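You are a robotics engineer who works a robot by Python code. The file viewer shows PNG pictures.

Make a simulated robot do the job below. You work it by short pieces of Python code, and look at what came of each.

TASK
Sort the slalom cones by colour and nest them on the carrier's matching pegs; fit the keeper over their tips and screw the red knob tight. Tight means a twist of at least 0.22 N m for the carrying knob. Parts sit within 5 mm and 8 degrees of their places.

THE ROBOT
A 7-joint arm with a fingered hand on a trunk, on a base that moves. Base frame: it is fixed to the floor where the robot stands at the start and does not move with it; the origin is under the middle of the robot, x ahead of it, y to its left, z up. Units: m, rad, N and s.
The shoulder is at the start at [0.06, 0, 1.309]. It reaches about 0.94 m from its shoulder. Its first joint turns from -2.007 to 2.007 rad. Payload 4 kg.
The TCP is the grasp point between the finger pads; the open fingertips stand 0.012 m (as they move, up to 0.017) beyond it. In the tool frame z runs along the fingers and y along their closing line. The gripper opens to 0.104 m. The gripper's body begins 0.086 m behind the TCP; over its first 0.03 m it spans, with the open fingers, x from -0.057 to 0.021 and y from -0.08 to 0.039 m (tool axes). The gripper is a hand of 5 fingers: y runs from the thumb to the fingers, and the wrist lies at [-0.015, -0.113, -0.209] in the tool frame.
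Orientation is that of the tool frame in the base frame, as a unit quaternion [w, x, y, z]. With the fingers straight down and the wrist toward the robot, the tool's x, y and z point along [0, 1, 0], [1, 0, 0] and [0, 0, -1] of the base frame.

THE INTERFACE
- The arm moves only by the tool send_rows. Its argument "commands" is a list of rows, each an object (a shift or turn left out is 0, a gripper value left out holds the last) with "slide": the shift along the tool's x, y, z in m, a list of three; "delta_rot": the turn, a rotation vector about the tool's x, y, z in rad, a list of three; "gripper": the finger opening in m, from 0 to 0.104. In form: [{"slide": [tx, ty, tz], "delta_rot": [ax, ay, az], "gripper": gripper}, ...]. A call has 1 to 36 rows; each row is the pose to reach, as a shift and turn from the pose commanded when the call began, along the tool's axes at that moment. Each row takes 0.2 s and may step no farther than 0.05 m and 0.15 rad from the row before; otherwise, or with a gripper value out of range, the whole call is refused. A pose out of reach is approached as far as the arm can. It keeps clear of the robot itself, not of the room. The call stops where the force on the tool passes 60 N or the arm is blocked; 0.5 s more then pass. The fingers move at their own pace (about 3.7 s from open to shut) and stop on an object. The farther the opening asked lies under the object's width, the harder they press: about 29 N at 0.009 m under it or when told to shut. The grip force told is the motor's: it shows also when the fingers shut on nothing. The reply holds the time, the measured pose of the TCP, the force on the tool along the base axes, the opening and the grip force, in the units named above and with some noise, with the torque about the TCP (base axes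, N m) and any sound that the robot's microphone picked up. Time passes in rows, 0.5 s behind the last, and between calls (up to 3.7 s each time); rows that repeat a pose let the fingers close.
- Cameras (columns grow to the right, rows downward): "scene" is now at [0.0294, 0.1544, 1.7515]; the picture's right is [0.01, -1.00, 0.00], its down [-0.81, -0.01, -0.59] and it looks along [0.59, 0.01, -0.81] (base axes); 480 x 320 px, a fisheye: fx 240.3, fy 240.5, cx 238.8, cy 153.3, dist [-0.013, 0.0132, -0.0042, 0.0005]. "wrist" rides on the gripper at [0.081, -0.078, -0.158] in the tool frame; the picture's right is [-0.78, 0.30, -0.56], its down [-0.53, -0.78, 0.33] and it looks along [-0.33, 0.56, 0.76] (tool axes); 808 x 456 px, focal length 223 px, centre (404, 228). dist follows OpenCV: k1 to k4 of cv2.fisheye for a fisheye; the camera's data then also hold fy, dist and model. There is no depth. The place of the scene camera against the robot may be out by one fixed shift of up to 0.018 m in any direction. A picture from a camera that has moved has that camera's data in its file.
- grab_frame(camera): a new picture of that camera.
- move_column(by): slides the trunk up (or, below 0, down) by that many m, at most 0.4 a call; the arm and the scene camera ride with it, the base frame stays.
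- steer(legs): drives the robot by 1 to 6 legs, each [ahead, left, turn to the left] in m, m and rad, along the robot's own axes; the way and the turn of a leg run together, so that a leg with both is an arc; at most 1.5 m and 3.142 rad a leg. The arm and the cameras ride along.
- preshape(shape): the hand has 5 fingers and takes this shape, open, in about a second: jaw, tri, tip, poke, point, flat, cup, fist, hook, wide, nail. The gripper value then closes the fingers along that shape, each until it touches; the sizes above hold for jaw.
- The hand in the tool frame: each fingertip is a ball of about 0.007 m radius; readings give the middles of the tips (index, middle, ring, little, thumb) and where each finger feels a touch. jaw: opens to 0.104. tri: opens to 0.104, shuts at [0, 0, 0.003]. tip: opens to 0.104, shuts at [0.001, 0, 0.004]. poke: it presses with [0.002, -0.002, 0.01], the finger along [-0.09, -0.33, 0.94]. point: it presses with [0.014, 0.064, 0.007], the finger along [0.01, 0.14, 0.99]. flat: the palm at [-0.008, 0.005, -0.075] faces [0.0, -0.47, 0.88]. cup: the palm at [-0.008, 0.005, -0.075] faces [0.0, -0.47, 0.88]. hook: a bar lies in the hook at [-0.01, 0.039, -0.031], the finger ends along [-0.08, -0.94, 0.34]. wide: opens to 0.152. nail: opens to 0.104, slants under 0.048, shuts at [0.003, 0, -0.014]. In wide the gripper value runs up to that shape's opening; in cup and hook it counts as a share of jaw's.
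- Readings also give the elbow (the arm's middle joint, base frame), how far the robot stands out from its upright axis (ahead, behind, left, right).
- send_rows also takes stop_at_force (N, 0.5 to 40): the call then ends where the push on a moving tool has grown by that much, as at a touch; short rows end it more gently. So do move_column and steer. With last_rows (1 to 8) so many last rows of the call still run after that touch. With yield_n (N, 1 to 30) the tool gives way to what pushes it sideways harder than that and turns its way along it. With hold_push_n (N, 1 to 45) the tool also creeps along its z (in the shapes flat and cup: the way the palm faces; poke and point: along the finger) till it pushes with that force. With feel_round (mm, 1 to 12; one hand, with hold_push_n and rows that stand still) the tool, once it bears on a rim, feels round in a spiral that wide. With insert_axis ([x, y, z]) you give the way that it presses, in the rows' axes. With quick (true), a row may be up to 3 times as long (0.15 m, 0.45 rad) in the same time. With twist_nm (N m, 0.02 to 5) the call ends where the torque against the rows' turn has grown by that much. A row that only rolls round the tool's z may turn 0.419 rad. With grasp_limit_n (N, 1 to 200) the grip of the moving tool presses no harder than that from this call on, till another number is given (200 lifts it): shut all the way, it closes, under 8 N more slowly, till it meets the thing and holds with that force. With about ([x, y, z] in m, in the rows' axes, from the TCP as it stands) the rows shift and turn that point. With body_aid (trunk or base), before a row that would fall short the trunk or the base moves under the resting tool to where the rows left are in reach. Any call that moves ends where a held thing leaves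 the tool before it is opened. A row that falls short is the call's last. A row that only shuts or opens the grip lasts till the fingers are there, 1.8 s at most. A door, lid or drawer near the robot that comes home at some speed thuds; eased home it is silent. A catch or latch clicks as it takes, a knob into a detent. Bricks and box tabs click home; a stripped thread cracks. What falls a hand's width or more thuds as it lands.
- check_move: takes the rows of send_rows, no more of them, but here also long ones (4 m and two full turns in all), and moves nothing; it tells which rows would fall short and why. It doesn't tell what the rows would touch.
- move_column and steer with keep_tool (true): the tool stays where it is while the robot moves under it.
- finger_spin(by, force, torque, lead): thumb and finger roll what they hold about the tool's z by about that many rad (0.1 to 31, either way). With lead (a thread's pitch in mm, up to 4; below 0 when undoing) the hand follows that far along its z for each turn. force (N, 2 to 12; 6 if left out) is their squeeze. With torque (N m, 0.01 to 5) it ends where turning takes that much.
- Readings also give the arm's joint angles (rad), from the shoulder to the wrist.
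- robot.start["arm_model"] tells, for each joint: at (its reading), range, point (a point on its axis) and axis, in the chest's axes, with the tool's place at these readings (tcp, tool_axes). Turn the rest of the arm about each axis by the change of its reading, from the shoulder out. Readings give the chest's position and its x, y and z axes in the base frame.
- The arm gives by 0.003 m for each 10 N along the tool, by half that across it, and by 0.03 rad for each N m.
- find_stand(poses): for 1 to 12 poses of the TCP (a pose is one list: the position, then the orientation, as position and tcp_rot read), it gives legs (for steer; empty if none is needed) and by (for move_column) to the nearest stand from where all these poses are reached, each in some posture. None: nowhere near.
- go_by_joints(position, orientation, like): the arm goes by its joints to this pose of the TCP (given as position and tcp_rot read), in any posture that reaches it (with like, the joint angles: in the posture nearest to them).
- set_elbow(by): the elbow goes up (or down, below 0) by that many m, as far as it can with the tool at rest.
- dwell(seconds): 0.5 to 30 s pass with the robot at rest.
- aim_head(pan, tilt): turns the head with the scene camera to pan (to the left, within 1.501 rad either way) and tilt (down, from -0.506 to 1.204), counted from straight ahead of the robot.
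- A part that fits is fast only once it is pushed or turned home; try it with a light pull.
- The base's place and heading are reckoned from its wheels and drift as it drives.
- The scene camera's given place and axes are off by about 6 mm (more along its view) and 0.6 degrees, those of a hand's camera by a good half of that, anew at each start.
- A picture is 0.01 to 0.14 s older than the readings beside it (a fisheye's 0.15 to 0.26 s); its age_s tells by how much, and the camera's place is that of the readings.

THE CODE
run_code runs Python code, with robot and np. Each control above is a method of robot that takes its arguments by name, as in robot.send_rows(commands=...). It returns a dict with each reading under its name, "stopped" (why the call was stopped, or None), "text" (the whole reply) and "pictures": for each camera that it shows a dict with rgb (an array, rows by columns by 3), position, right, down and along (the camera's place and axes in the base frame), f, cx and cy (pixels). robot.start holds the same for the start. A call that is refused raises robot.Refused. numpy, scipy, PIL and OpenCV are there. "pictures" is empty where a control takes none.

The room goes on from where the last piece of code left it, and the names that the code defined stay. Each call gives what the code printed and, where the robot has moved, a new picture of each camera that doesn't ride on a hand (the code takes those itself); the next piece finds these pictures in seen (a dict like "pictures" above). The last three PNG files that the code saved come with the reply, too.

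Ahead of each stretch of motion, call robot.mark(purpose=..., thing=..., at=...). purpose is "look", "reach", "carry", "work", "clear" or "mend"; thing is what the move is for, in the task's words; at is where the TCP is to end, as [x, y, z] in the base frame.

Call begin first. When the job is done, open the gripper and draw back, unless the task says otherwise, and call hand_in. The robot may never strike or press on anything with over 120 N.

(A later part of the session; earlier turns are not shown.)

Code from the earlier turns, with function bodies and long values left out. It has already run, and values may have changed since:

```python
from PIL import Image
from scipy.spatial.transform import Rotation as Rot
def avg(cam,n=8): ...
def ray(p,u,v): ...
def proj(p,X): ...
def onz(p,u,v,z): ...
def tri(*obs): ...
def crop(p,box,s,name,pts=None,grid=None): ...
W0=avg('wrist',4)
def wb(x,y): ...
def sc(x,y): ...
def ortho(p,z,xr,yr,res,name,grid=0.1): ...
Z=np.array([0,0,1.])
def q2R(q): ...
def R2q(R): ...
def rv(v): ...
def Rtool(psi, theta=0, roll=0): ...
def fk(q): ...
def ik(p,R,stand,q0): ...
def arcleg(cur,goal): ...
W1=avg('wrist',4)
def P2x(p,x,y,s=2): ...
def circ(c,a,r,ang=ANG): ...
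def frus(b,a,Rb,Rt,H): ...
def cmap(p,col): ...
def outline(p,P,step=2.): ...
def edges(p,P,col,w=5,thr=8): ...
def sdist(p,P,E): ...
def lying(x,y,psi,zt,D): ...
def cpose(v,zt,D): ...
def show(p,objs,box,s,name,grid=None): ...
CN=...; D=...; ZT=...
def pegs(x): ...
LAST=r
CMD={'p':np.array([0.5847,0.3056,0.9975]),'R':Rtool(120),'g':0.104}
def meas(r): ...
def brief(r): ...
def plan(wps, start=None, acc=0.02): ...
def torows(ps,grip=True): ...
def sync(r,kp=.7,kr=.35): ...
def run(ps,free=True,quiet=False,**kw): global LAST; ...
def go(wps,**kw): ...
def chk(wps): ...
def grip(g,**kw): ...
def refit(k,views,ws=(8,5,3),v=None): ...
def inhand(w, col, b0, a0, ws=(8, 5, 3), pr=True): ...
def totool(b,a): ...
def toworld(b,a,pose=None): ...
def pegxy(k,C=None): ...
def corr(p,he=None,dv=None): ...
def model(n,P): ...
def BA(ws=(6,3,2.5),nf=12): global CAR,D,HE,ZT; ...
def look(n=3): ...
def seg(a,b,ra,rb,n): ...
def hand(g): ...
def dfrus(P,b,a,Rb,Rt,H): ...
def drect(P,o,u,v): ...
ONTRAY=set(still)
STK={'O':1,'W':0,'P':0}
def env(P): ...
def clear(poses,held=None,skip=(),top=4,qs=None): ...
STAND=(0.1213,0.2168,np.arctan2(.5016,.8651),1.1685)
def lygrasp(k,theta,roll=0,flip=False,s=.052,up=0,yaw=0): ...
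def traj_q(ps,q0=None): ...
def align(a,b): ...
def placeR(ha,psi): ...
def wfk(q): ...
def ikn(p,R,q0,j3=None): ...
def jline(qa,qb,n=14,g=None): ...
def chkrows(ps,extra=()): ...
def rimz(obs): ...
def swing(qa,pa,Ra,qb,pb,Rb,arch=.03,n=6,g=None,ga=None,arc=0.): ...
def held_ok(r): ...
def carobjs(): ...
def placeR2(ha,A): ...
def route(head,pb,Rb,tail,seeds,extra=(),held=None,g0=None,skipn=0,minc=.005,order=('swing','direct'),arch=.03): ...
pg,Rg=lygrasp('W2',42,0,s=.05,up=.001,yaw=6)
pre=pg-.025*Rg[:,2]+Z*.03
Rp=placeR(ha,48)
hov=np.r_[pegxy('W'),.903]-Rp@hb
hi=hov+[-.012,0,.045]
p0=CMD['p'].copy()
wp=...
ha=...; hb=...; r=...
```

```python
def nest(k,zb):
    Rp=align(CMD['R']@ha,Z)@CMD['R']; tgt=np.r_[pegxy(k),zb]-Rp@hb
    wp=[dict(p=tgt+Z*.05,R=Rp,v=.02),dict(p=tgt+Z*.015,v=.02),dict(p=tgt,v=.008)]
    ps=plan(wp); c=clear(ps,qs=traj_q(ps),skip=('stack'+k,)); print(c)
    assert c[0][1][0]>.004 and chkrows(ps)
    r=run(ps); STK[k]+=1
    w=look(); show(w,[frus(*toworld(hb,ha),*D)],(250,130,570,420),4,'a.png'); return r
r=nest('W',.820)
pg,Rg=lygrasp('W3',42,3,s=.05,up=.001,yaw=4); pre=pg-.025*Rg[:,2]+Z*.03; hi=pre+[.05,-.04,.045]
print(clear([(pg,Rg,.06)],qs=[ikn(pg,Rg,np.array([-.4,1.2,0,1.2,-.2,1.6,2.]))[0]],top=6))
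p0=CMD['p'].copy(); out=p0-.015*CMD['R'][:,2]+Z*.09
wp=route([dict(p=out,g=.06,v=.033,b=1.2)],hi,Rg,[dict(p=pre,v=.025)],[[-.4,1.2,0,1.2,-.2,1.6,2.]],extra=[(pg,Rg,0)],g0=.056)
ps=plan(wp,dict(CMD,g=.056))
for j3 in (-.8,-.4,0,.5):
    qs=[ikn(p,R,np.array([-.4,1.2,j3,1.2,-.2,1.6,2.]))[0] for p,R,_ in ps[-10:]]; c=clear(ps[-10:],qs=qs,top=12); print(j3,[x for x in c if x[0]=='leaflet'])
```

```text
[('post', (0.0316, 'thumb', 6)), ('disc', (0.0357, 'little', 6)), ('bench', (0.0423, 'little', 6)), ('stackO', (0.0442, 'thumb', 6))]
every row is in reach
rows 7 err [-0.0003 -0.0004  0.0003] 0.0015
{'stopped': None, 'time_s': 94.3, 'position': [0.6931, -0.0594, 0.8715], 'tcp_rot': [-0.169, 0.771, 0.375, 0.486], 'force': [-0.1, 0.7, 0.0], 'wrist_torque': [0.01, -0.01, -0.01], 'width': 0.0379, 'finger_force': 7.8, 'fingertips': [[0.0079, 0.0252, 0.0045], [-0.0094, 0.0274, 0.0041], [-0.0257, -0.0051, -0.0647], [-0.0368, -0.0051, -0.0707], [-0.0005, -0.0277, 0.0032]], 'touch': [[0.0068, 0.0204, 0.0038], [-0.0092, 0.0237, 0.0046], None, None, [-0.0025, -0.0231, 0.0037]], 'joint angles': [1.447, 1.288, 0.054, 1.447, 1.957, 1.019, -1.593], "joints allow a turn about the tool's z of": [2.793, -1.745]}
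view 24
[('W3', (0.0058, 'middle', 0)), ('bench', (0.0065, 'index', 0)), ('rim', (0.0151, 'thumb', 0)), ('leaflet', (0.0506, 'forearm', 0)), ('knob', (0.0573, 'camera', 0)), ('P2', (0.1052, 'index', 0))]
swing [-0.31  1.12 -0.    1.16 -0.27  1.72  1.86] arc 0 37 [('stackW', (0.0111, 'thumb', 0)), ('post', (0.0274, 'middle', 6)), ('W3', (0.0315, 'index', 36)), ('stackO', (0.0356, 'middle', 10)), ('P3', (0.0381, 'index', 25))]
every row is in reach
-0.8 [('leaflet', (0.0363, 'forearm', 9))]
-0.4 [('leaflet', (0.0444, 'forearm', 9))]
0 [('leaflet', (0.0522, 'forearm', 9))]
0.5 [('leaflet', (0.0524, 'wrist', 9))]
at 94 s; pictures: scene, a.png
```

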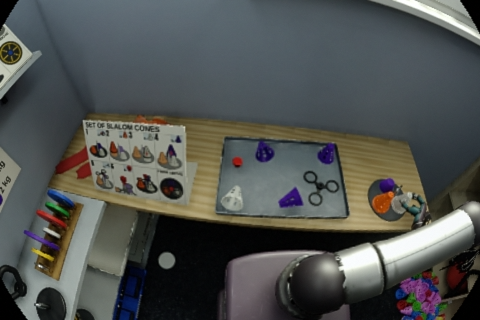

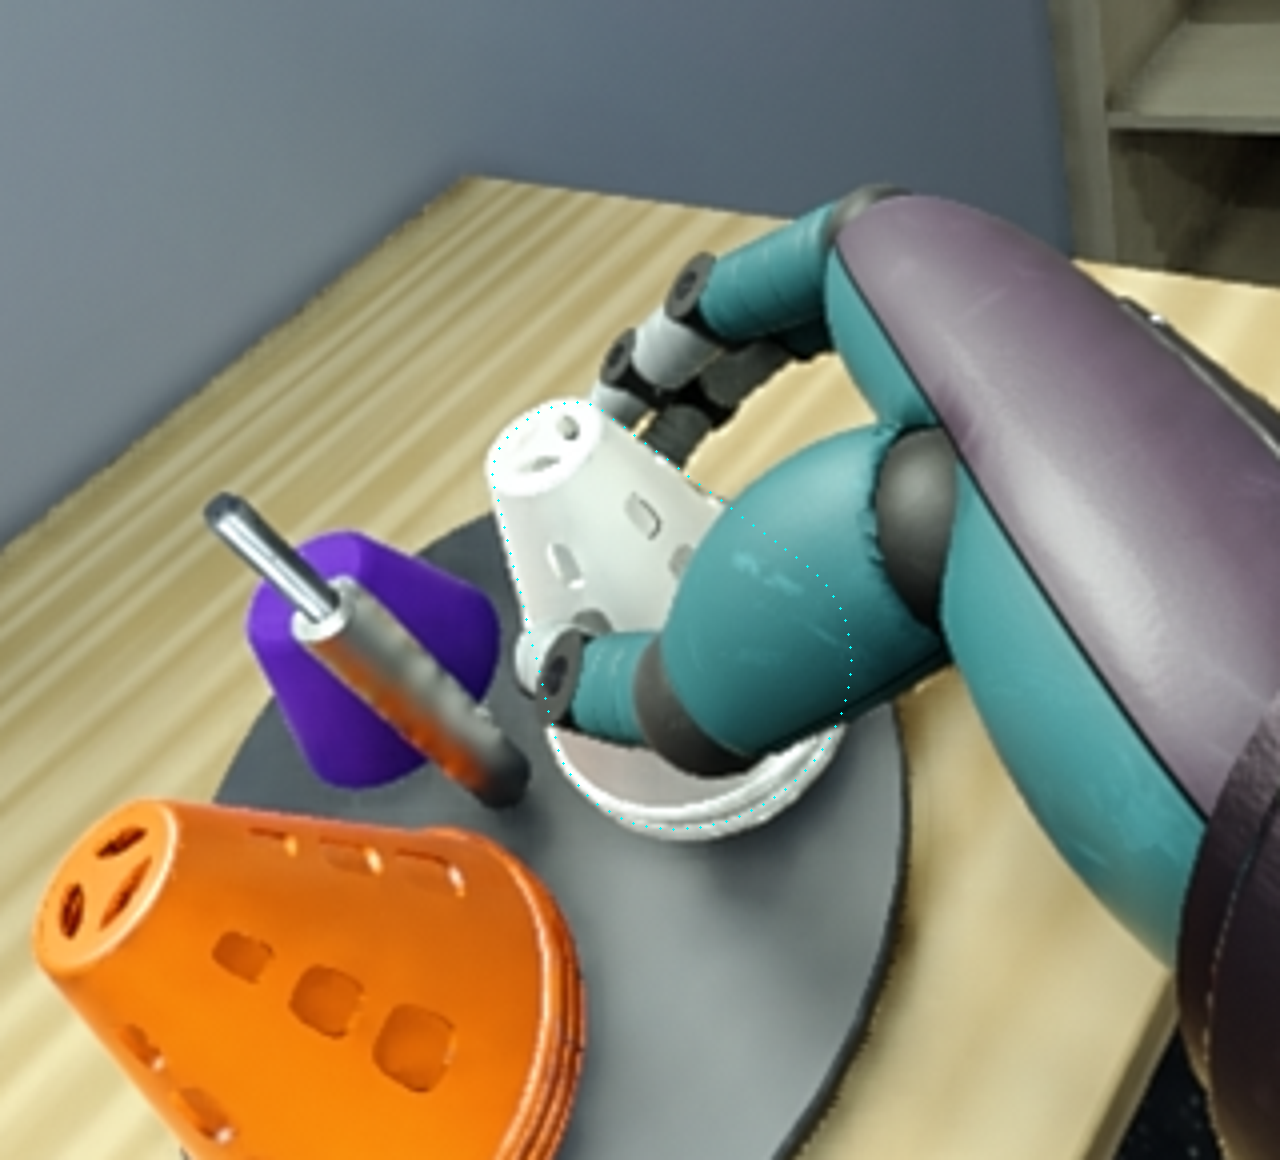

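```python
def thin(ps):
    ps=list(ps)
    while len(ps)>36:
        cost=[max(np.linalg.norm(ps[i+1][0]-ps[i-1][0])/.05,Rot.from_matrix(ps[i-1][1].T@ps[i+1][1]).magnitude()/.15) for i in range(1,len(ps)-1)]
        if min(cost)>.98: break
        ps.pop(1+int(np.argmin(cost)))
    return ps
def go(wps,**kw): return run(thin(plan(wps)),**kw)
robot.mark(purpose='clear',thing='second white cone',at=list(p0))
grip(.056,quiet=True)
robot.mark(purpose='reach',thing='last white cone',at=list(pg))
r=go(wp)
w=look(); v=refit('W3',[w],ws=(5,3))
show(w,[frus(*cpose(CN[k],ZT,D),*D) for k in ONTRAY],(200,100,600,400),3,'a.png')
print(clear([(pg,Rg,.06)],qs=[ikn(pg,Rg,np.array(LAST['joint angles']))[0]],top=6))
```

```text
rows 36 err [-0.0012 -0.0002  0.0005] 0.0071
{'stopped': None, 'time_s': 104.2, 'position': [0.4244, 0.5738, 0.8753], 'tcp_rot': [0.044, 0.917, 0.175, -0.357], 'force': [0.8, 0.1, 1.0], 'wrist_torque': [-0.05, -0.02, 0.01], 'width': 0.059, 'finger_force': 0.0, 'fingertips': [[0.0087, 0.0381, 0.0039], [-0.0078, 0.0364, 0.0044], [-0.0252, -0.0067, -0.0544], [-0.0361, -0.0081, -0.0622], [0.0008, -0.0386, 0.0036]], 'joint angles': [-0.606, 1.237, -0.332, 1.141, 0.072, 1.665, 1.784], "joints allow a turn about the tool's z of": [0.524, -4.363]}
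view 25
W3 [0.3569 0.5509] [18.7] was [0.3624 0.554 ] [17.5] res 0.78 67
[('W3', (0.0058, 'middle', 0)), ('bench', (0.0065, 'index', 0)), ('rim', (0.0151, 'thumb', 0)), ('leaflet', (0.0431, 'forearm', 0)), ('knob', (0.0573, 'camera', 0)), ('P2', (0.1052, 'index', 0))]
at 104 s; pictures: scene, a.png
```

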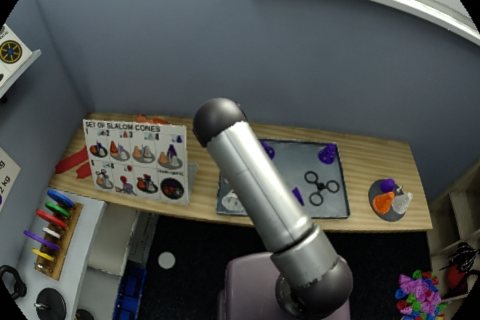

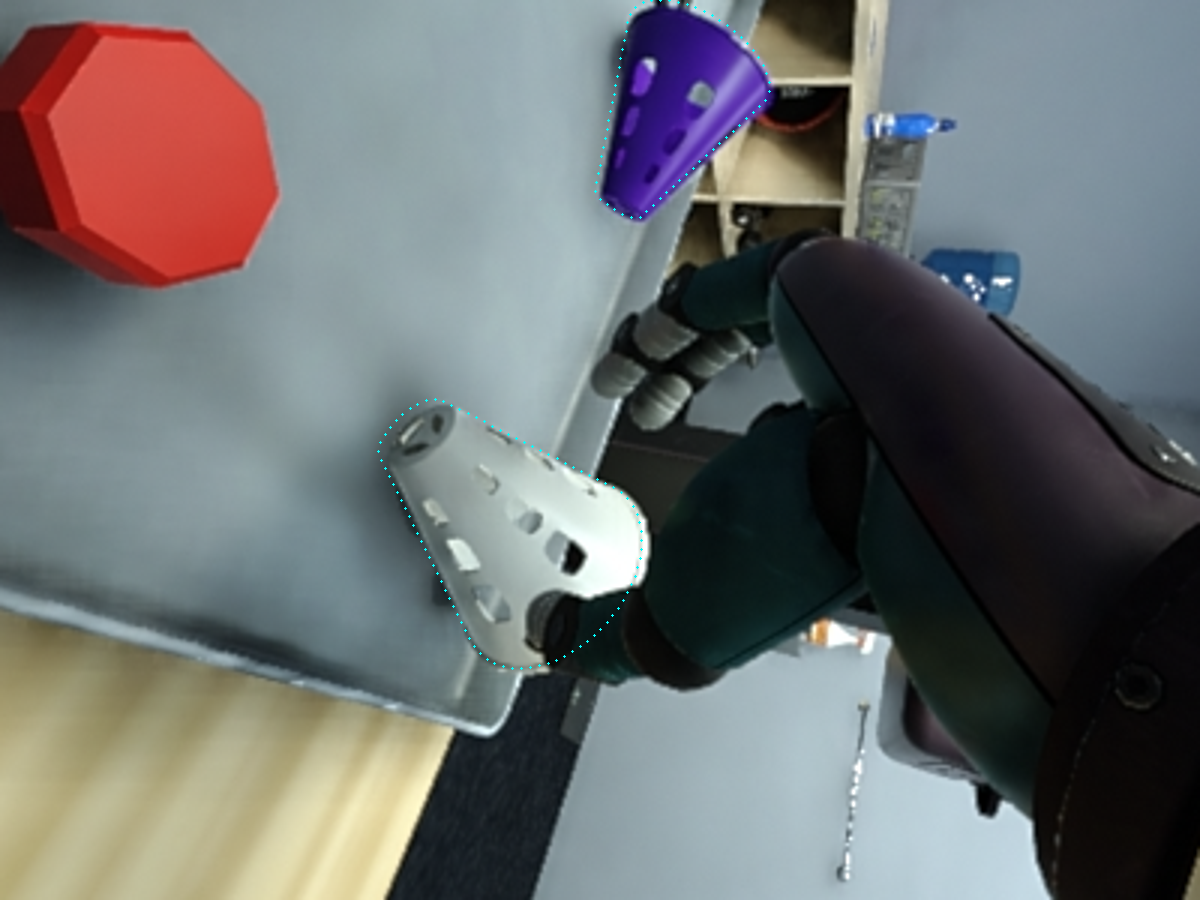

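```python
r=go([dict(p=pg+[-.001,-.0005,.001],R=Rg,v=.015)])
assert np.linalg.norm(r['force'])<3 and not r['off']
r=grip(.031); assert held_ok(r)
w=look(); hb0,ha0=totool(*cpose(CN['W3'],ZT,D)); print(hb0.round(4),ha0.round(3)); hb,ha=inhand(w,'W',hb0,ha0,ws=(5,3))
show(w,[frus(*toworld(hb,ha),*D)],(280,150,540,380),4,'b.png')
if np.linalg.norm(hb-hb0)>.008: hb,ha=hb0,ha0
ONTRAY.discard('W3')
Rp=placeR(ha,48); hov=np.r_[pegxy('W'),.909]-Rp@hb; hi=hov+[-.012,0,.04]; p0=CMD['p'].copy()
wp=route([dict(p=p0+[.003,0,.025],v=.015),dict(p=p0+[.05,-.035,.12],v=.037,b=1.2)],hi,Rp,[dict(p=hov,v=.022)],[[1.4,1.2,0,1.5,-1.1,-1.14,1.55],[1.4,1.2,0,1.5,2.05,1.14,-1.55]],extra=[(hov-Z*.088,Rp,0)],held=(hb,ha),skipn=3,minc=.008)
if wp:
    robot.mark(purpose='carry',thing='last white cone to the white peg',at=list(hov-Z*.085))
    r=go(wp)
    w=look(); hb,ha=inhand(w,'W',hb,ha,ws=(5,3))
    show(w,[frus(*toworld(hb,ha),*D)]+carobjs(),(280,150,600,440),4,'a.png')
```

```text
rows 5 err [ 0.0002  0.0006 -0.0026] 0.0059
{'stopped': None, 'time_s': 105.6, 'position': [0.4089, 0.5691, 0.8246], 'tcp_rot': [0.039, 0.917, 0.178, -0.355], 'force': [0.2, 0.9, 0.1], 'wrist_torque': [0.01, 0.0, -0.01], 'width': 0.059, 'finger_force': 0.1, 'fingertips': [[0.0087, 0.0381, 0.0039], [-0.0078, 0.0364, 0.0044], [-0.0252, -0.0067, -0.0544], [-0.0361, -0.0081, -0.0622], [0.0008, -0.0386, 0.0036]], 'joint angles': [-0.618, 1.314, -0.311, 1.152, 0.098, 1.576, 1.812], "joints allow a turn about the tool's z of": [0.524, -4.538]}
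rows 1 err [ 0.0005 -0.0001 -0.0005] 0.0038
{'stopped': None, 'time_s': 107.0, 'position': [0.4093, 0.5688, 0.8249], 'tcp_rot': [0.039, 0.917, 0.178, -0.355], 'force': [0.7, 0.0, 0.5], 'mean force': [0.31, 0.08, 0.07], 'wrist_torque': [-0.03, 0.01, 0.01], 'width': 0.0404, 'finger_force': 8.0, 'fingertips': [[0.0082, 0.024, 0.0028], [-0.0092, 0.0267, 0.0038], [-0.0251, -0.0073, -0.0607], [-0.0362, -0.008, -0.0664], [-0.0001, -0.0296, 0.0028]], 'touch': [[0.0064, 0.0182, 0.0027], [-0.0098, 0.0215, 0.0047], None, None, [-0.0023, -0.0239, 0.0027]], 'joint angles': [-0.618, 1.314, -0.311, 1.152, 0.098, 1.574, 1.812], "joints allow a turn about the tool's z of": [0.524, -4.538]}
view 26
[-0.0455 -0.0036  0.0227] [ 0.911  0.07  -0.406]
in hand: base [-0.0478 -0.006   0.0223] axis [ 0.902  0.102 -0.419] world axis [ 0.921  0.257 -0.293] world base [0.3603 0.5557 0.8404] res 0.34 52
swing [ 1.43  0.98 -0.    1.63 -1.24 -1.06  1.75] arc 0 24 [('post', (0.0148, 'held', 18)), ('stackW', (0.0287, 'held', 20)), ('stackO', (0.0436, 'held', 14)), ('rim', (0.0642, 'held', 0)), ('stackP', (0.0649, 'held', 20))]
every row is in reach
rows 24 err [ 0.0001 -0.0008  0.0016] 0.0019
{'stopped': None, 'time_s': 113.5, 'position': [0.6943, -0.0599, 0.9636], 'tcp_rot': [-0.18, 0.758, 0.368, 0.508], 'force': [1.2, -0.4, 0.2], 'wrist_torque': [0.01, 0.0, 0.0], 'width': 0.0372, 'finger_force': 7.7, 'fingertips': [[0.0083, 0.0231, 0.0039], [-0.009, 0.0275, 0.0039], [-0.0251, -0.0034, -0.0661], [-0.0376, -0.0056, -0.0707], [-0.0001, -0.0296, 0.0028]], 'touch': [[0.0081, 0.0177, 0.0029], [-0.0108, 0.0226, 0.0046], None, None, [-0.0019, -0.024, 0.0036]], 'joint angles': [1.712, 1.134, 0.41, 1.56, -1.426, -0.803, 1.614], "joints allow a turn about the tool's z of": [0.873, -2.094]}
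view 27
in hand: base [-0.0448 -0.0067  0.0264] axis [ 0.886  0.099 -0.453] world axis [-0.026 -0.027  0.999] world base [ 0.6966 -0.0552  0.9114] res 0.31 64
at 113 s; pictures: scene, b.png, a.png
```

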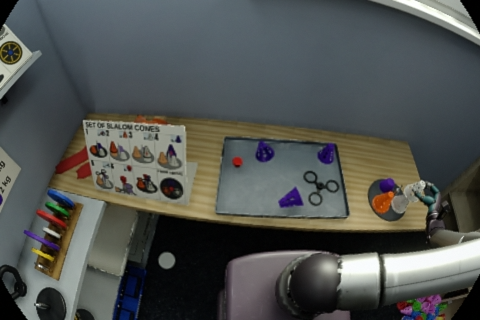

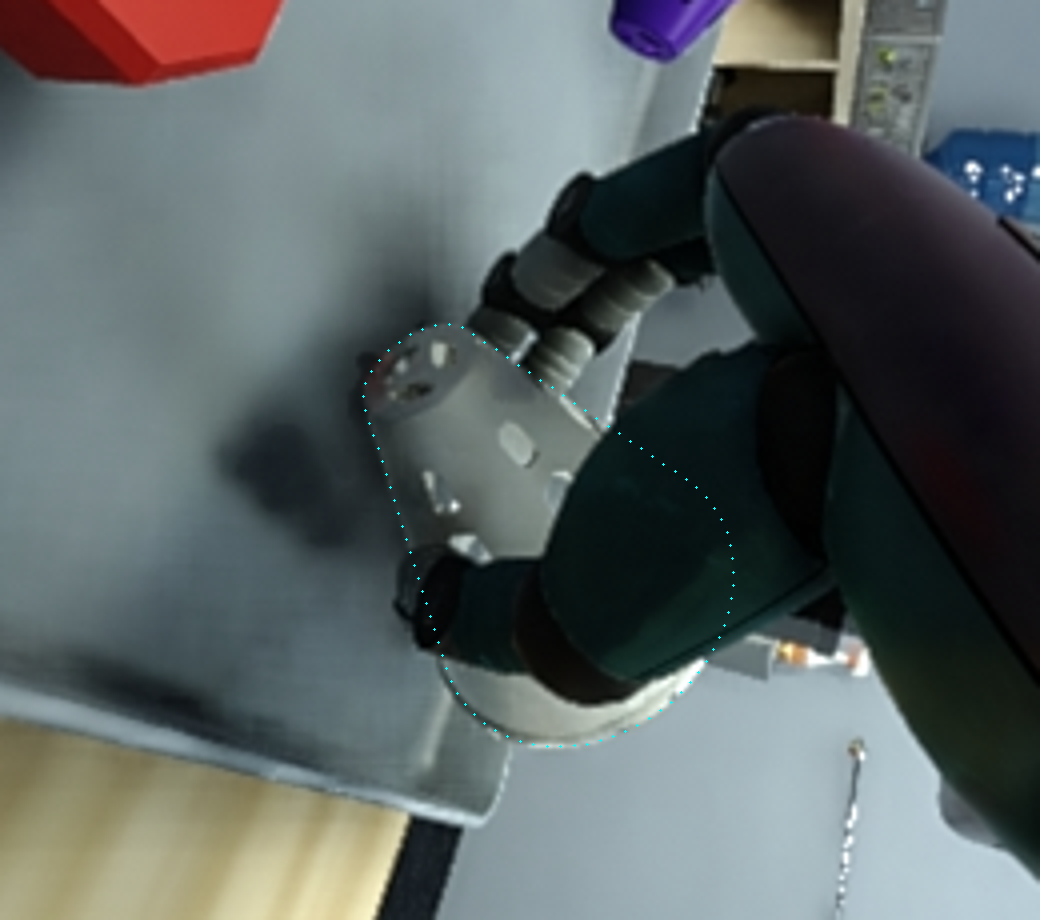

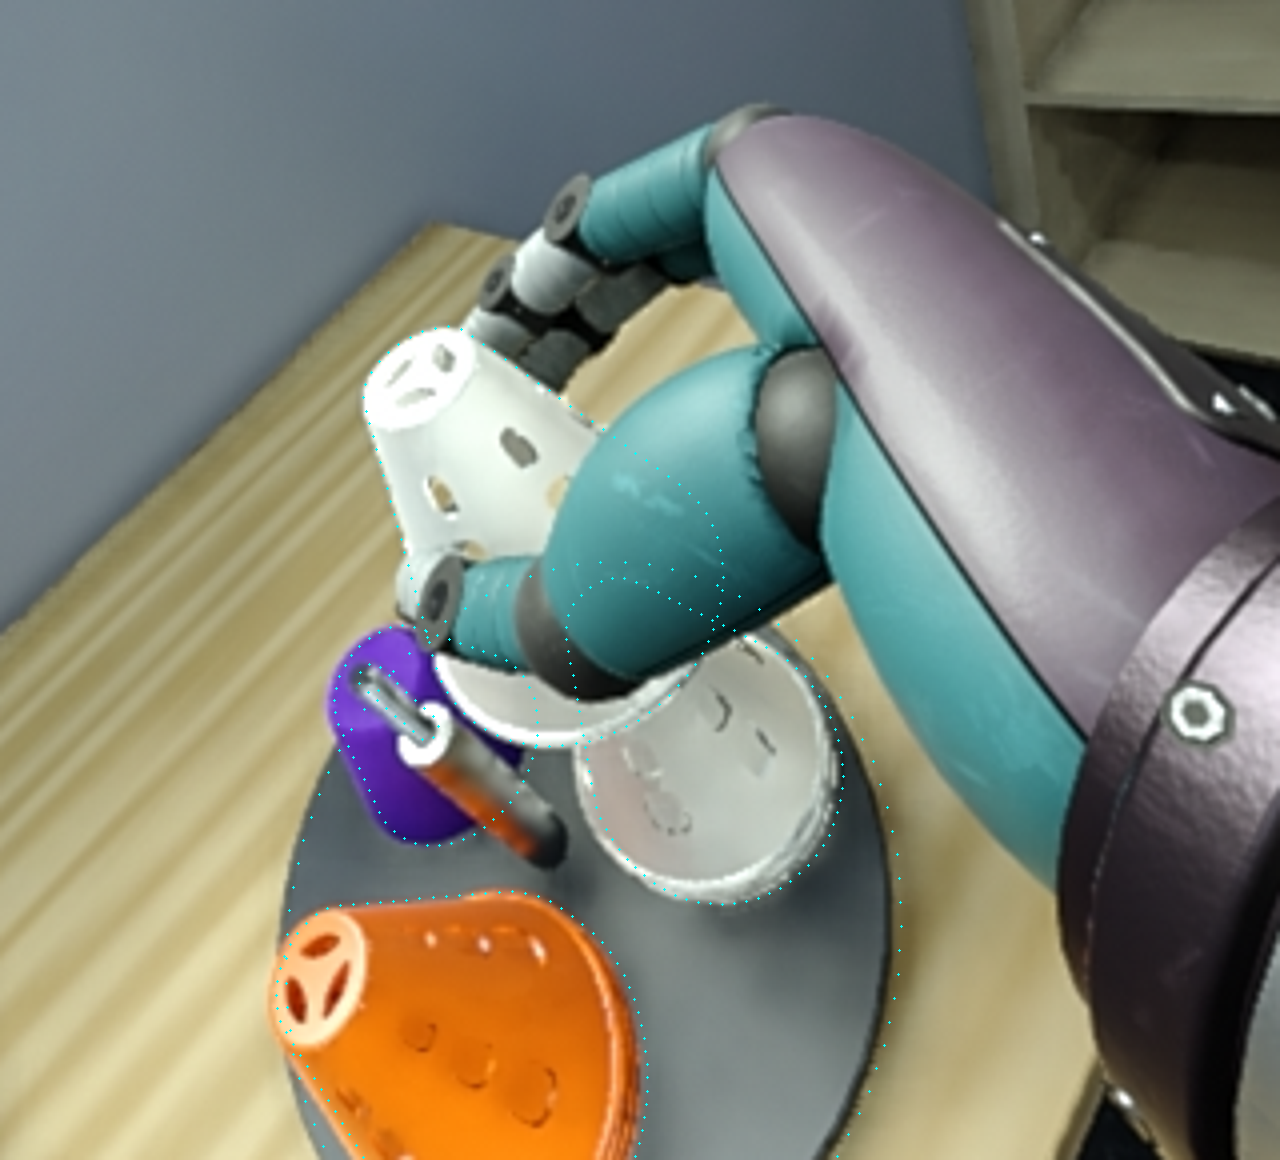

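```python
r=nest('W',.826)
for k in ('P2','P3'):
  for flip in (False,True):
    for th,ro in ((25,0),(32,0),(40,0)):
        p_,R_=lygrasp(k,th,ro,flip,s=.05,up=.001,yaw=-6 if flip else 6); q,e_=ik(p_,R_,STAND,np.array([0,1,0,1.6,.2,1.2,-1.5 if flip else 1.5]))
        if e_>.01: q,e_=ik(p_,R_,STAND,np.array([0,1,0,1.6,.2,1.2,2.5]))
        print(k,flip,th,ro,q.round(2),round(e_,3),clear([(p_,R_,.06)],qs=[q],top=5))
for flip in (False,True):
    p_,R_=lygrasp('P2',32,0,flip,s=.05,up=.001,yaw=-6 if flip else 6); b,a=cpose(CN['P2'],ZT,D); b_,a_=R_.T@(b-p_),R_.T@a
    for A in (-85,-100,-115,-130):
        Rp_=placeR2(a_,A); t_=np.r_[pegxy('P'),.82]-Rp_@b_
        for seed in ([.5,1.2,0,1.5,-1,1.2,-.5],[.5,1.2,0,1.5,2,-1.2,-2.5]):
            q,e_=ikn(t_,Rp_,np.array(seed)); print(flip,A,q.round(2),round(e_,3),end=' | ')
        print(clear([(t_,Rp_,.056)],qs=[q],top=5))
```

```text
[('post', (0.0343, 'thumb', 4)), ('disc', (0.0421, 'little', 6)), ('bench', (0.0482, 'little', 6)), ('stackO', (0.0489, 'thumb', 6))]
every row is in reach
rows 7 err [-0.0011  0.0003  0.0001] 0.006
{'stopped': None, 'time_s': 115.2, 'position': [0.6919, -0.0617, 0.8785], 'tcp_rot': [-0.177, 0.766, 0.372, 0.494], 'force': [-0.9, 0.4, -0.7], 'wrist_torque': [0.03, 0.01, 0.01], 'width': 0.038, 'finger_force': 8.6, 'fingertips': [[0.0096, 0.0233, 0.0041], [-0.0092, 0.027, 0.004], [-0.0251, -0.0034, -0.0661], [-0.0376, -0.0056, -0.0707], [-0.0001, -0.0296, 0.0028]], 'touch': [[0.0069, 0.0185, 0.0023], [-0.0096, 0.0227, 0.0051], None, None, [-0.0018, -0.024, 0.0041]], 'joint angles': [1.684, 1.332, 0.375, 1.442, -1.419, -0.815, 1.51], "joints allow a turn about the tool's z of": [0.698, -1.745]}
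view 28
P2 False 25 0 [-0.28  1.5  -0.    0.59 -0.62  1.54  1.65] 0.0 [('P2', (0.0051, 'ring', 0)), ('rim', (0.0083, 'index', 0)), ('bench', (0.0103, 'index', 0)), ('wall', (0.0193, 'camera', 0)), ('knob', (0.069, 'thumb', 0))]
P2 False 32 0 [-0.28  1.69 -0.    0.22 -0.63  1.77  1.48] 0.0 [('P2', (0.0059, 'thumb', 0)), ('rim', (0.0061, 'index', 0)), ('wall', (0.0067, 'camera', 0)), ('bench', (0.0094, 'index', 0)), ('knob', (0.0693, 'thumb', 0))]
P2 False 40 0 [-0.28  1.79 -0.01  0.03 -0.66  1.89  1.34] 0.079 [('wall', (-0.0049, 'camera', 0)), ('rim', (0.0035, 'index', 0)), ('P2', (0.0059, 'thumb', 0)), ('bench', (0.0085, 'index', 0)), ('knob', (0.0693, 'thumb', 0))]
P2 True 25 0 [ 0.1   1.79  0.89  0.03  2.86 -1.77  1.62] 0.021 [('wall', (-0.0081, 'wrist', 0)), ('P2', (0.0058, 'thumb', 0)), ('rim', (0.0071, 'ring', 0)), ('bench', (0.0103, 'middle', 0)), ('knob', (0.0671, 'index', 0))]
P2 True 32 0 [ 0.1   1.79  0.9   0.03  2.86 -1.8   1.68] 0.102 [('wall', (-0.0298, 'wrist', 0)), ('rim', (0.0015, 'ring', 0)), ('P2', (0.0059, 'thumb', 0)), ('bench', (0.0094, 'middle', 0)), ('knob', (0.0681, 'index', 0))]
P2 True 40 0 [ 0.1   1.8   0.91  0.03  2.86 -1.84  1.75] 0.195 [('wall', (-0.0523, 'wrist', 0)), ('rim', (-0.0049, 'ring', 0)), ('P2', (0.0059, 'thumb', 0)), ('bench', (0.0085, 'middle', 0)), ('knob', (0.0685, 'index', 0))]
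P3 False 25 0 [ 0.    0.99 -0.    2.42  0.09 -1.03 -0.62] 0.0 [('P3', (0.0051, 'ring', 0)), ('bench', (0.0103, 'index', 0)), ('rim', (0.0126, 'thumb', 0)), ('keeper', (0.1263, 'little', 0)), ('P2', (0.1486, 'middle', 0))]
P3 False 32 0 [-0.11  1.05 -0.    2.42  0.27 -1.13 -0.69] 0.0 [('P3', (0.0059, 'thumb', 0)), ('bench', (0.0094, 'index', 0)), ('rim', (0.0107, 'thumb', 0)), ('keeper', (0.1316, 'middle', 0)), ('P2', (0.1491, 'middle', 0))]
P3 False 40 0 [-0.24  1.12 -0.    2.4   0.45 -1.24 -0.75] 0.0 [('P3', (0.0059, 'thumb', 0)), ('rim', (0.0083, 'thumb', 0)), ('bench', (0.0085, 'index', 0)), ('keeper', (0.1322, 'middle', 0)), ('P2', (0.1496, 'middle', 0))]
P3 True 25 0 [-0.22  1.08  0.    1.69 -0.36  1.11 -2.67] 0.0 [('rim', (0.0049, 'middle', 0)), ('P3', (0.0058, 'thumb', 0)), ('bench', (0.0103, 'middle', 0)), ('P2', (0.131, 'wrist', 0)), ('knob', (0.132, 'wrist', 0))]
P3 True 32 0 [-0.27  1.12  0.    1.66 -0.42  1.15 -2.54] 0.0 [('rim', (0.0034, 'middle', 0)), ('P3', (0.0059, 'thumb', 0)), ('bench', (0.0094, 'middle', 0)), ('knob', (0.1184, 'wrist', 0)), ('P2', (0.1285, 'wrist', 0))]
P3 True 40 0 [-0.32  1.17  0.    1.63 -0.47  1.22 -2.39] 0.0 [('rim', (0.002, 'middle', 0)), ('P3', (0.0059, 'thumb', 0)), ('bench', (0.0085, 'middle', 0)), ('knob', (0.1024, 'wrist', 0)), ('P2', (0.1257, 'wrist', 0))]
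False -85 [ 0.53  1.94 -0.01  0.03 -1.19  1.97 -2.85] 0.097 | False -85 [ 0.53  1.94 -0.01  0.03 -1.19  1.97 -2.85] 0.097 | [('stackP', (0.0106, 'middle', 0)), ('post', (0.0112, 'index', 0)), ('disc', (0.0171, 'little', 0)), ('stackO', (0.0197, 'middle', 0)), ('bench', (0.0271, 'little', 0))]
False -100 [ 0.51  1.9  -1.06  0.08 -0.01  2.01 -2.81] 0.276 | False -100 [ 0.51  1.9  -1.06  0.08 -0.01  2.01 -2.81] 0.276 | [('stackP', (0.0106, 'middle', 0)), ('disc', (0.0171, 'little', 0)), ('post', (0.0181, 'index', 0)), ('bench', (0.0271, 'little', 0)), ('stackO', (0.0276, 'middle', 0))]
False -115 [ 0.51  1.83 -0.92  0.18 -0.    2.01 -2.71] 0.456 | False -115 [ 0.51  1.83 -0.92  0.18 -0.    2.01 -2.71] 0.456 | [('wall', (0.0097, 'wrist', 0)), ('stackP', (0.0106, 'middle', 0)), ('disc', (0.0173, 'little', 0)), ('post', (0.0266, 'index', 0)), ('bench', (0.0271, 'little', 0))]
False -130 [ 0.54  1.75 -0.73  0.25 -0.    2.01 -2.55] 0.626 | False -130 [ 0.54  1.75 -0.73  0.25 -0.    2.01 -2.55] 0.626 | [('wall', (0.0048, 'wrist', 0)), ('stackP', (0.0106, 'middle', 0)), ('disc', (0.0187, 'little', 0)), ('bench', (0.0271, 'little', 0)), ('post', (0.0355, 'index', 0))]
True -85 [ 0.6   1.31 -0.    1.53 -2.35  1.22  1.58] 0.0 | True -85 [ 0.6   1.31 -0.    1.53  0.79 -1.22 -1.56] 0.0 | [('rim', (-0.0158, 'camera', 0)), ('bench', (-0.0077, 'camera', 0)), ('stackP', (0.0106, 'index', 0)), ('post', (0.0135, 'thumb', 0)), ('stackO', (0.022, 'thumb', 0))]
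True -100 [ 0.53  1.37 -0.    1.32 -1.98  1.24  1.38] 0.0 | True -100 [ 0.53  1.37 -0.    1.32  1.16 -1.24 -1.76] 0.0 | [('rim', (-0.0109, 'camera', 0)), ('bench', (-0.0077, 'camera', 0)), ('stackP', (0.0106, 'index', 0)), ('post', (0.0217, 'thumb', 0)), ('stackO', (0.0298, 'thumb', 0))]
True -115 [ 0.51  1.47 -0.    1.04 -1.67  1.33  1.16] 0.0 | True -115 [ 0.51  1.47 -0.    1.04  1.47 -1.33 -1.98] 0.0 | [('bench', (-0.0077, 'camera', 0)), ('rim', (0.0076, 'camera', 0)), ('stackP', (0.0106, 'index', 0)), ('post', (0.0307, 'thumb', 0)), ('P1', (0.0308, 'wrist', 0))]
True -130 [ 0.51  1.63 -0.    0.64 -1.45  1.51  0.93] 0.0 | True -130 [ 0.51  1.63 -0.    0.64  1.7  -1.51 -2.22] 0.0 | [('bench', (-0.0077, 'camera', 0)), ('stackP', (0.0106, 'index', 0)), ('P1', (0.0303, 'wrist', 0)), ('rim', (0.0384, 'camera', 0)), ('post', (0.0397, 'thumb', 0))]
at 115 s; pictures: scene, a.png
```

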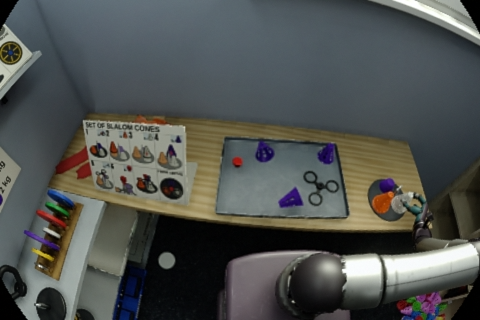

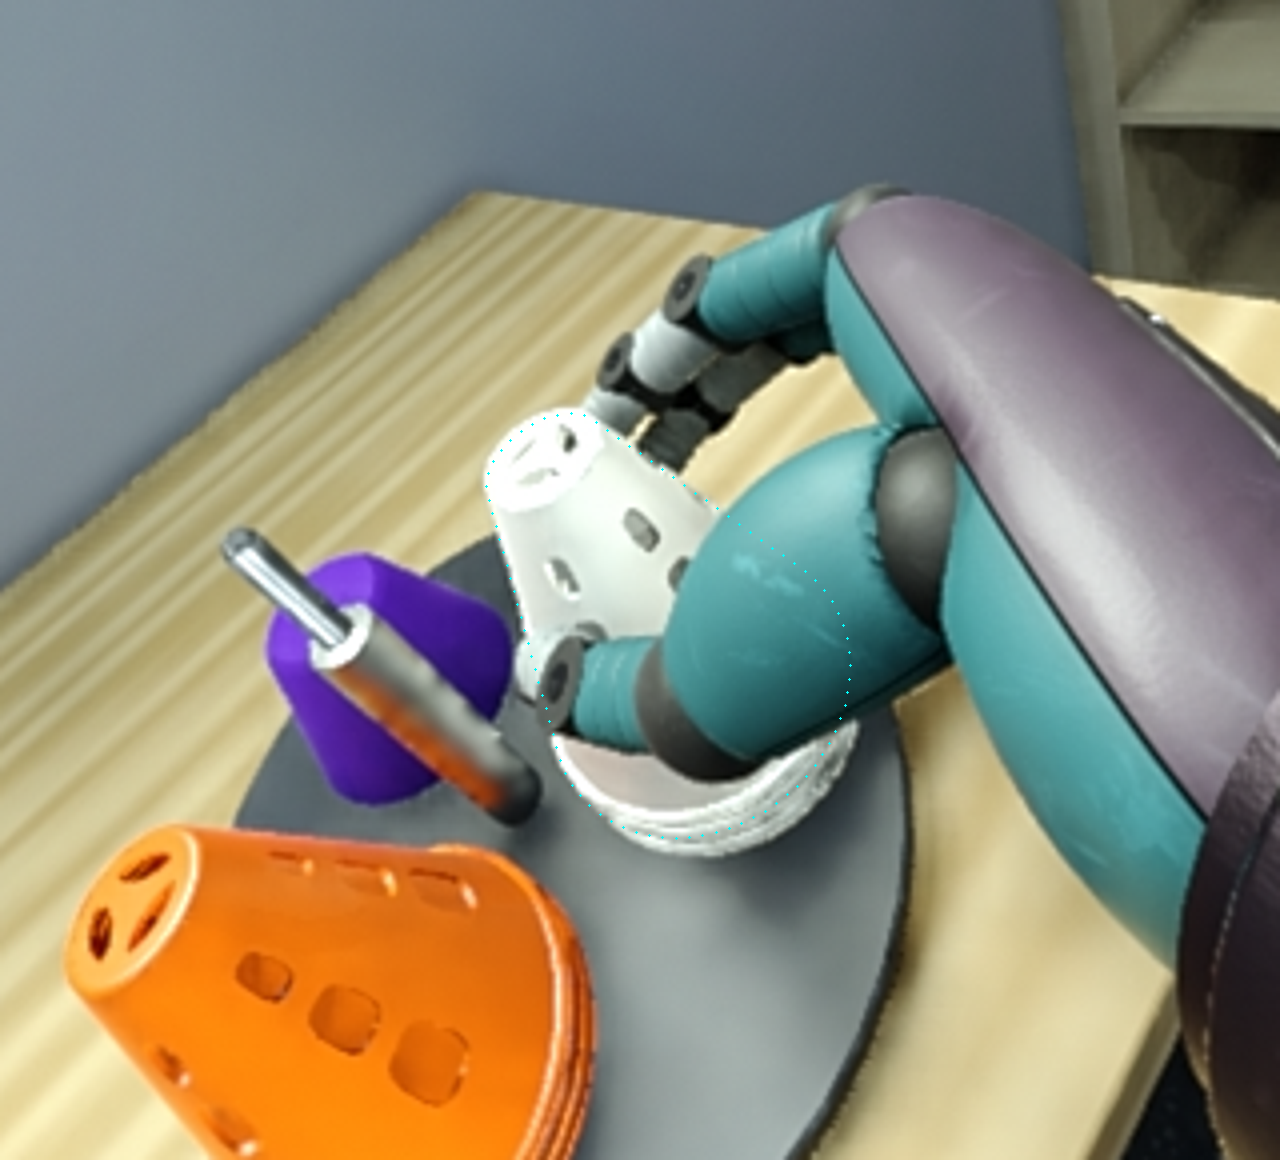

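```python
x,y=CN['P1']; Rg=Rtool(72); pg=np.array([x,y,ZT+.061]); pre=pg+Z*.05
for psi in (60,72,84): print(psi,clear([(np.r_[pegxy('P'),.871],Rtool(psi),.052)],skip=('stackP',)))
p0=CMD['p'].copy(); out=p0-.015*CMD['R'][:,2]+Z*.09
wp=route([dict(p=out,g=.06,v=.033,b=1.2)],pre+Z*.05,Rg,[dict(p=pre,v=.025)],[[.3,.8,0,1.5,-1,0,1.6]],extra=[(pg,Rg,0)],g0=.056,order=('direct','swing'),arch=.025)
if wp:
    robot.mark(purpose='clear',thing='last white cone',at=list(p0))
    grip(.056,quiet=True)
    robot.mark(purpose='reach',thing='standing purple cone',at=list(pg))
    r=go(wp)
    w=look(); v=refit('P1',[w])
    show(w,[frus(*cpose(CN[k],ZT,D),*D) for k in ONTRAY]+carobjs(),(0,0,808,456),2,'a.png')
def gam(p,g=.4): q=dict(p); q['rgb']=(255*(p['rgb']/255.)**g).astype(np.uint8); return q
Image.fromarray(np.vstack([gam(W0)['rgb'],gam(W1)['rgb']])).save('b.png')
```

```text
60 [('post', (0.0133, 'little', 0)), ('stackW', (0.0366, 'little', 0)), ('stackO', (0.0367, 'thumb', 0)), ('disc', (0.048, 'index', 0))]
72 [('post', (0.0215, 'little', 0)), ('stackO', (0.0337, 'thumb', 0)), ('stackW', (0.0387, 'little', 0)), ('disc', (0.048, 'index', 0))]
84 [('post', (0.0154, 'thumb', 0)), ('stackO', (0.0323, 'thumb', 0)), ('stackW', (0.0416, 'little', 0)), ('disc', (0.048, 'index', 0))]
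direct 17 [('stackW', (0.0103, 'thumb', 0)), ('P1', (0.0303, 'middle', 16)), ('post', (0.0351, 'thumb', 0)), ('stackO', (0.0437, 'thumb', 0)), ('disc', (0.0566, 'little', 0))]
every row is in reach
rows 17 err [ 0.0013 -0.0008  0.    ] 0.0037
{'stopped': None, 'time_s': 121.3, 'position': [0.7639, 0.3254, 0.913], 'tcp_rot': [0.001, 0.808, 0.589, 0.0], 'force': [0.4, 0.6, 0.9], 'wrist_torque': [0.0, -0.01, 0.03], 'width': 0.058, 'finger_force': 0.2, 'fingertips': [[0.0093, 0.0361, 0.0039], [-0.0079, 0.037, 0.0039], [-0.0248, -0.0067, -0.0563], [-0.0368, -0.0076, -0.0618], [-0.0006, -0.0371, 0.0038]], 'joint angles': [0.007, 0.925, -0.44, 1.593, -0.216, 0.138, 0.859], "joints allow a turn about the tool's z of": [2.269, -2.793]}
view 29
P1 [0.7627 0.3256] [] was [0.7626 0.3262] [] res 0.37 90
at 121 s; pictures: scene, a.png, b.png
```

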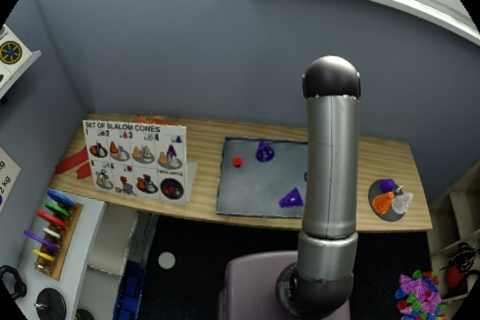

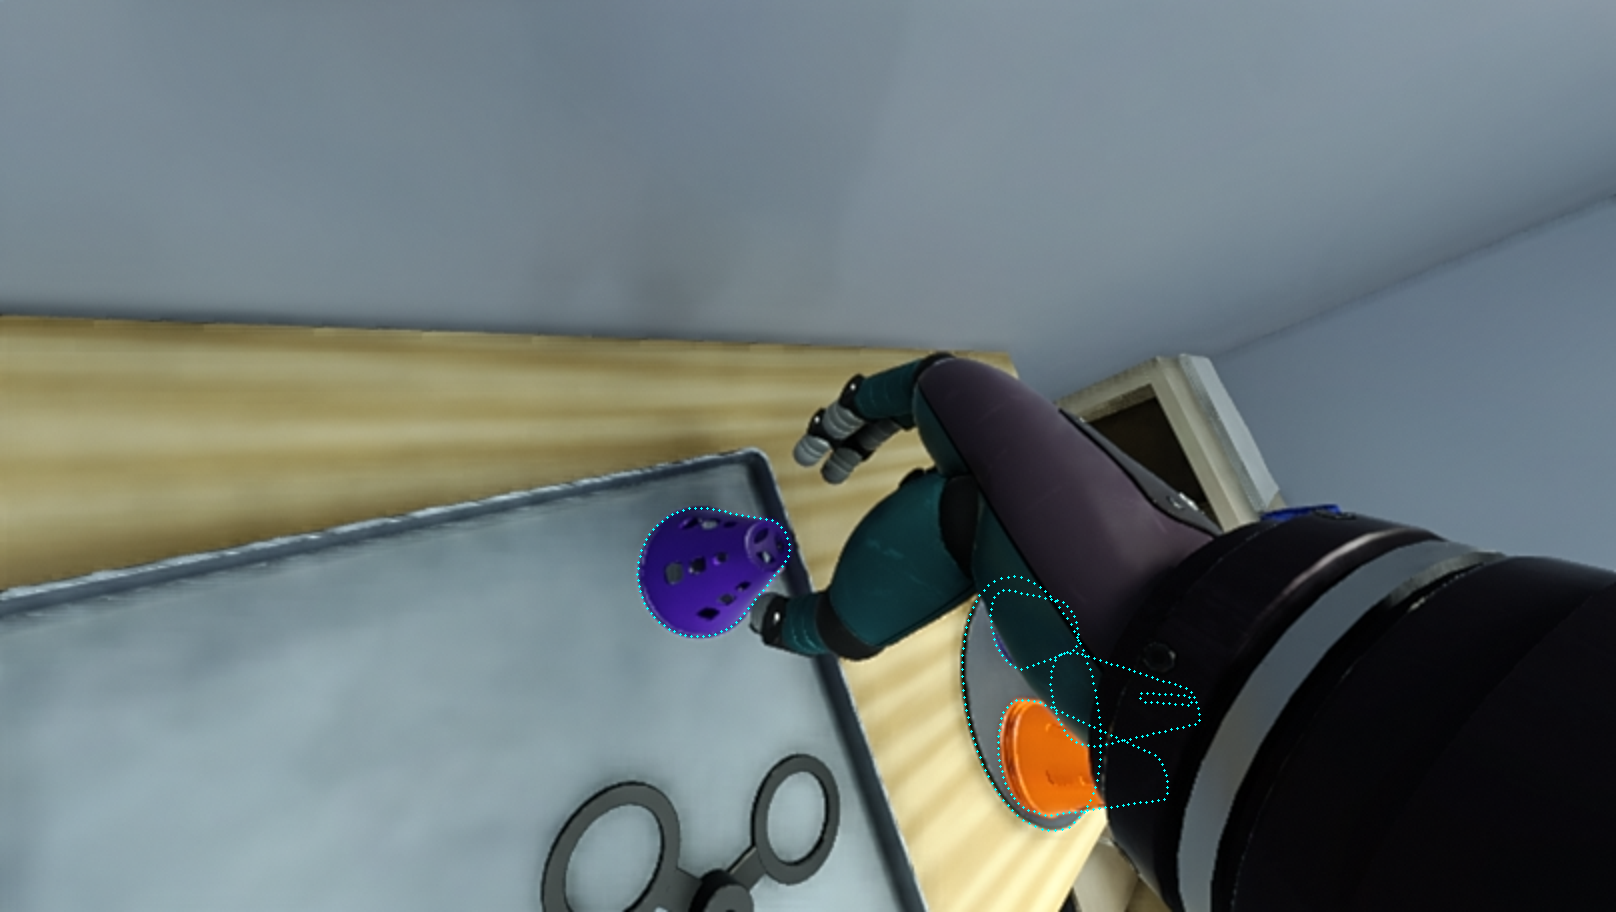

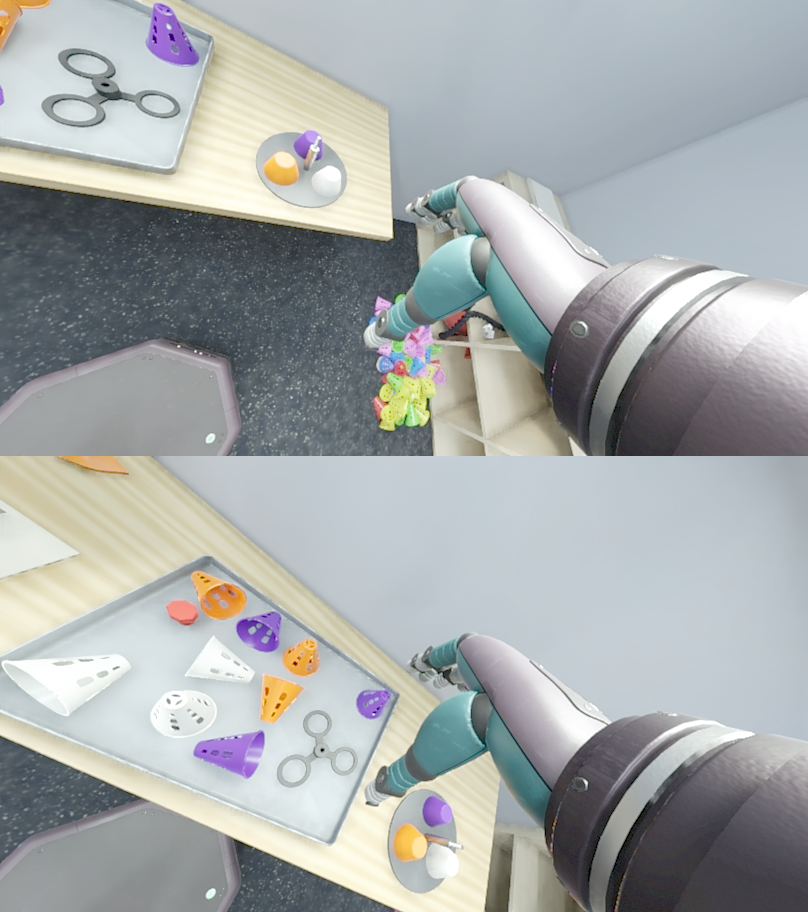

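```python
r=go([dict(p=pg,R=Rg,v=.018)],quiet=True)
r=grip(.027); assert held_ok(r)
w=look(); hb,ha=inhand(w,'P',*totool(*cpose(CN['P1'],ZT,D)))
ONTRAY.discard('P1')
Rp=align(Rtool(72)@ha,Z)@Rtool(72); hov=np.r_[pegxy('P'),.878]-Rp@hb; hi=hov+[.012,.004,.025]; p0=CMD['p'].copy()
wp=route([dict(p=p0+Z*.025,v=.02),dict(p=p0+[0,-.005,.075],v=.035,b=1.2)],hi,Rp,[dict(p=hov,v=.02)],[],extra=[(hov-Z*.07,Rp,0)],held=(hb,ha),skipn=3,minc=.008,order=('direct',),arch=.015)
if wp:
    robot.mark(purpose='carry',thing='purple cone to the purple peg',at=list(hov-Z*.063))
    r=go(wp)
    w=look(); hb,ha=inhand(w,'P',hb,ha,ws=(4,3))
    show(w,[frus(*toworld(hb,ha),*D)]+carobjs(),(260,170,580,456),4,'a.png')
```

```text
rows 1 err [-0.0001  0.0002 -0.0003] 0.0024
{'stopped': None, 'time_s': 123.8, 'position': [0.7626, 0.3269, 0.8626], 'tcp_rot': [0.001, 0.808, 0.589, 0.0], 'force': [0.7, -0.3, 0.9], 'mean force': [-0.17, -0.01, 0.37], 'wrist_torque': [0.0, 0.0, 0.0], 'width': 0.0365, 'finger_force': 8.5, 'fingertips': [[0.0085, 0.0241, 0.004], [-0.0086, 0.0249, 0.003], [-0.0244, -0.0073, -0.0599], [-0.0355, -0.0066, -0.0659], [0.0001, -0.0258, 0.0029]], 'touch': [[0.007, 0.0192, 0.0049], [-0.0077, 0.0195, 0.0048], None, None, [0.0004, -0.0192, 0.0042]], 'joint angles': [-0.01, 1.051, -0.463, 1.567, -0.182, 0.056, 0.892], "joints allow a turn about the tool's z of": [2.094, -2.793]}
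view 30
in hand: base [0.0005 0.0013 0.058 ] axis [ 0.023 -0.026 -0.999] world axis [-0.019  0.032  0.999] world base [0.764  0.3269 0.8046] res 0.22 74
direct 13 [('post', (0.0121, 'held', 9)), ('stackP', (0.0269, 'held', 9)), ('stackO', (0.0375, 'held', 9)), ('stackW', (0.0375, 'held', 9)), ('rim', (0.0525, 'held', 0))]
every row is in reach
rows 13 err [-0.0012 -0.001  -0.0005] 0.0073
{'stopped': None, 'time_s': 127.7, 'position': [0.7489, 0.0177, 0.9355], 'tcp_rot': [-0.017, 0.811, 0.585, 0.003], 'force': [-0.4, -0.9, 0.0], 'wrist_torque': [0.0, 0.01, 0.01], 'width': 0.0356, 'finger_force': 7.8, 'fingertips': [[0.0084, 0.0238, 0.0045], [-0.0092, 0.0238, 0.0044], [-0.0243, -0.005, -0.0651], [-0.0369, -0.0051, -0.0715], [0.0001, -0.0258, 0.0029]], 'touch': [[0.006, 0.0169, 0.0057], [-0.0073, 0.0194, 0.0046], None, None, [-0.0008, -0.0201, 0.0039]], 'joint angles': [1.122, 0.878, 0.25, 1.499, -0.414, 0.176, 0.218], "joints allow a turn about the tool's z of": [2.269, -1.92]}
view 31
in hand: base [ 0.0018 -0.0009  0.0572] axis [ 0.007 -0.004 -1.   ] world axis [ 0.013 -0.023  1.   ] world base [0.7478 0.0215 0.8784] res 0.21 61
at 128 s; pictures: scene, a.png
```

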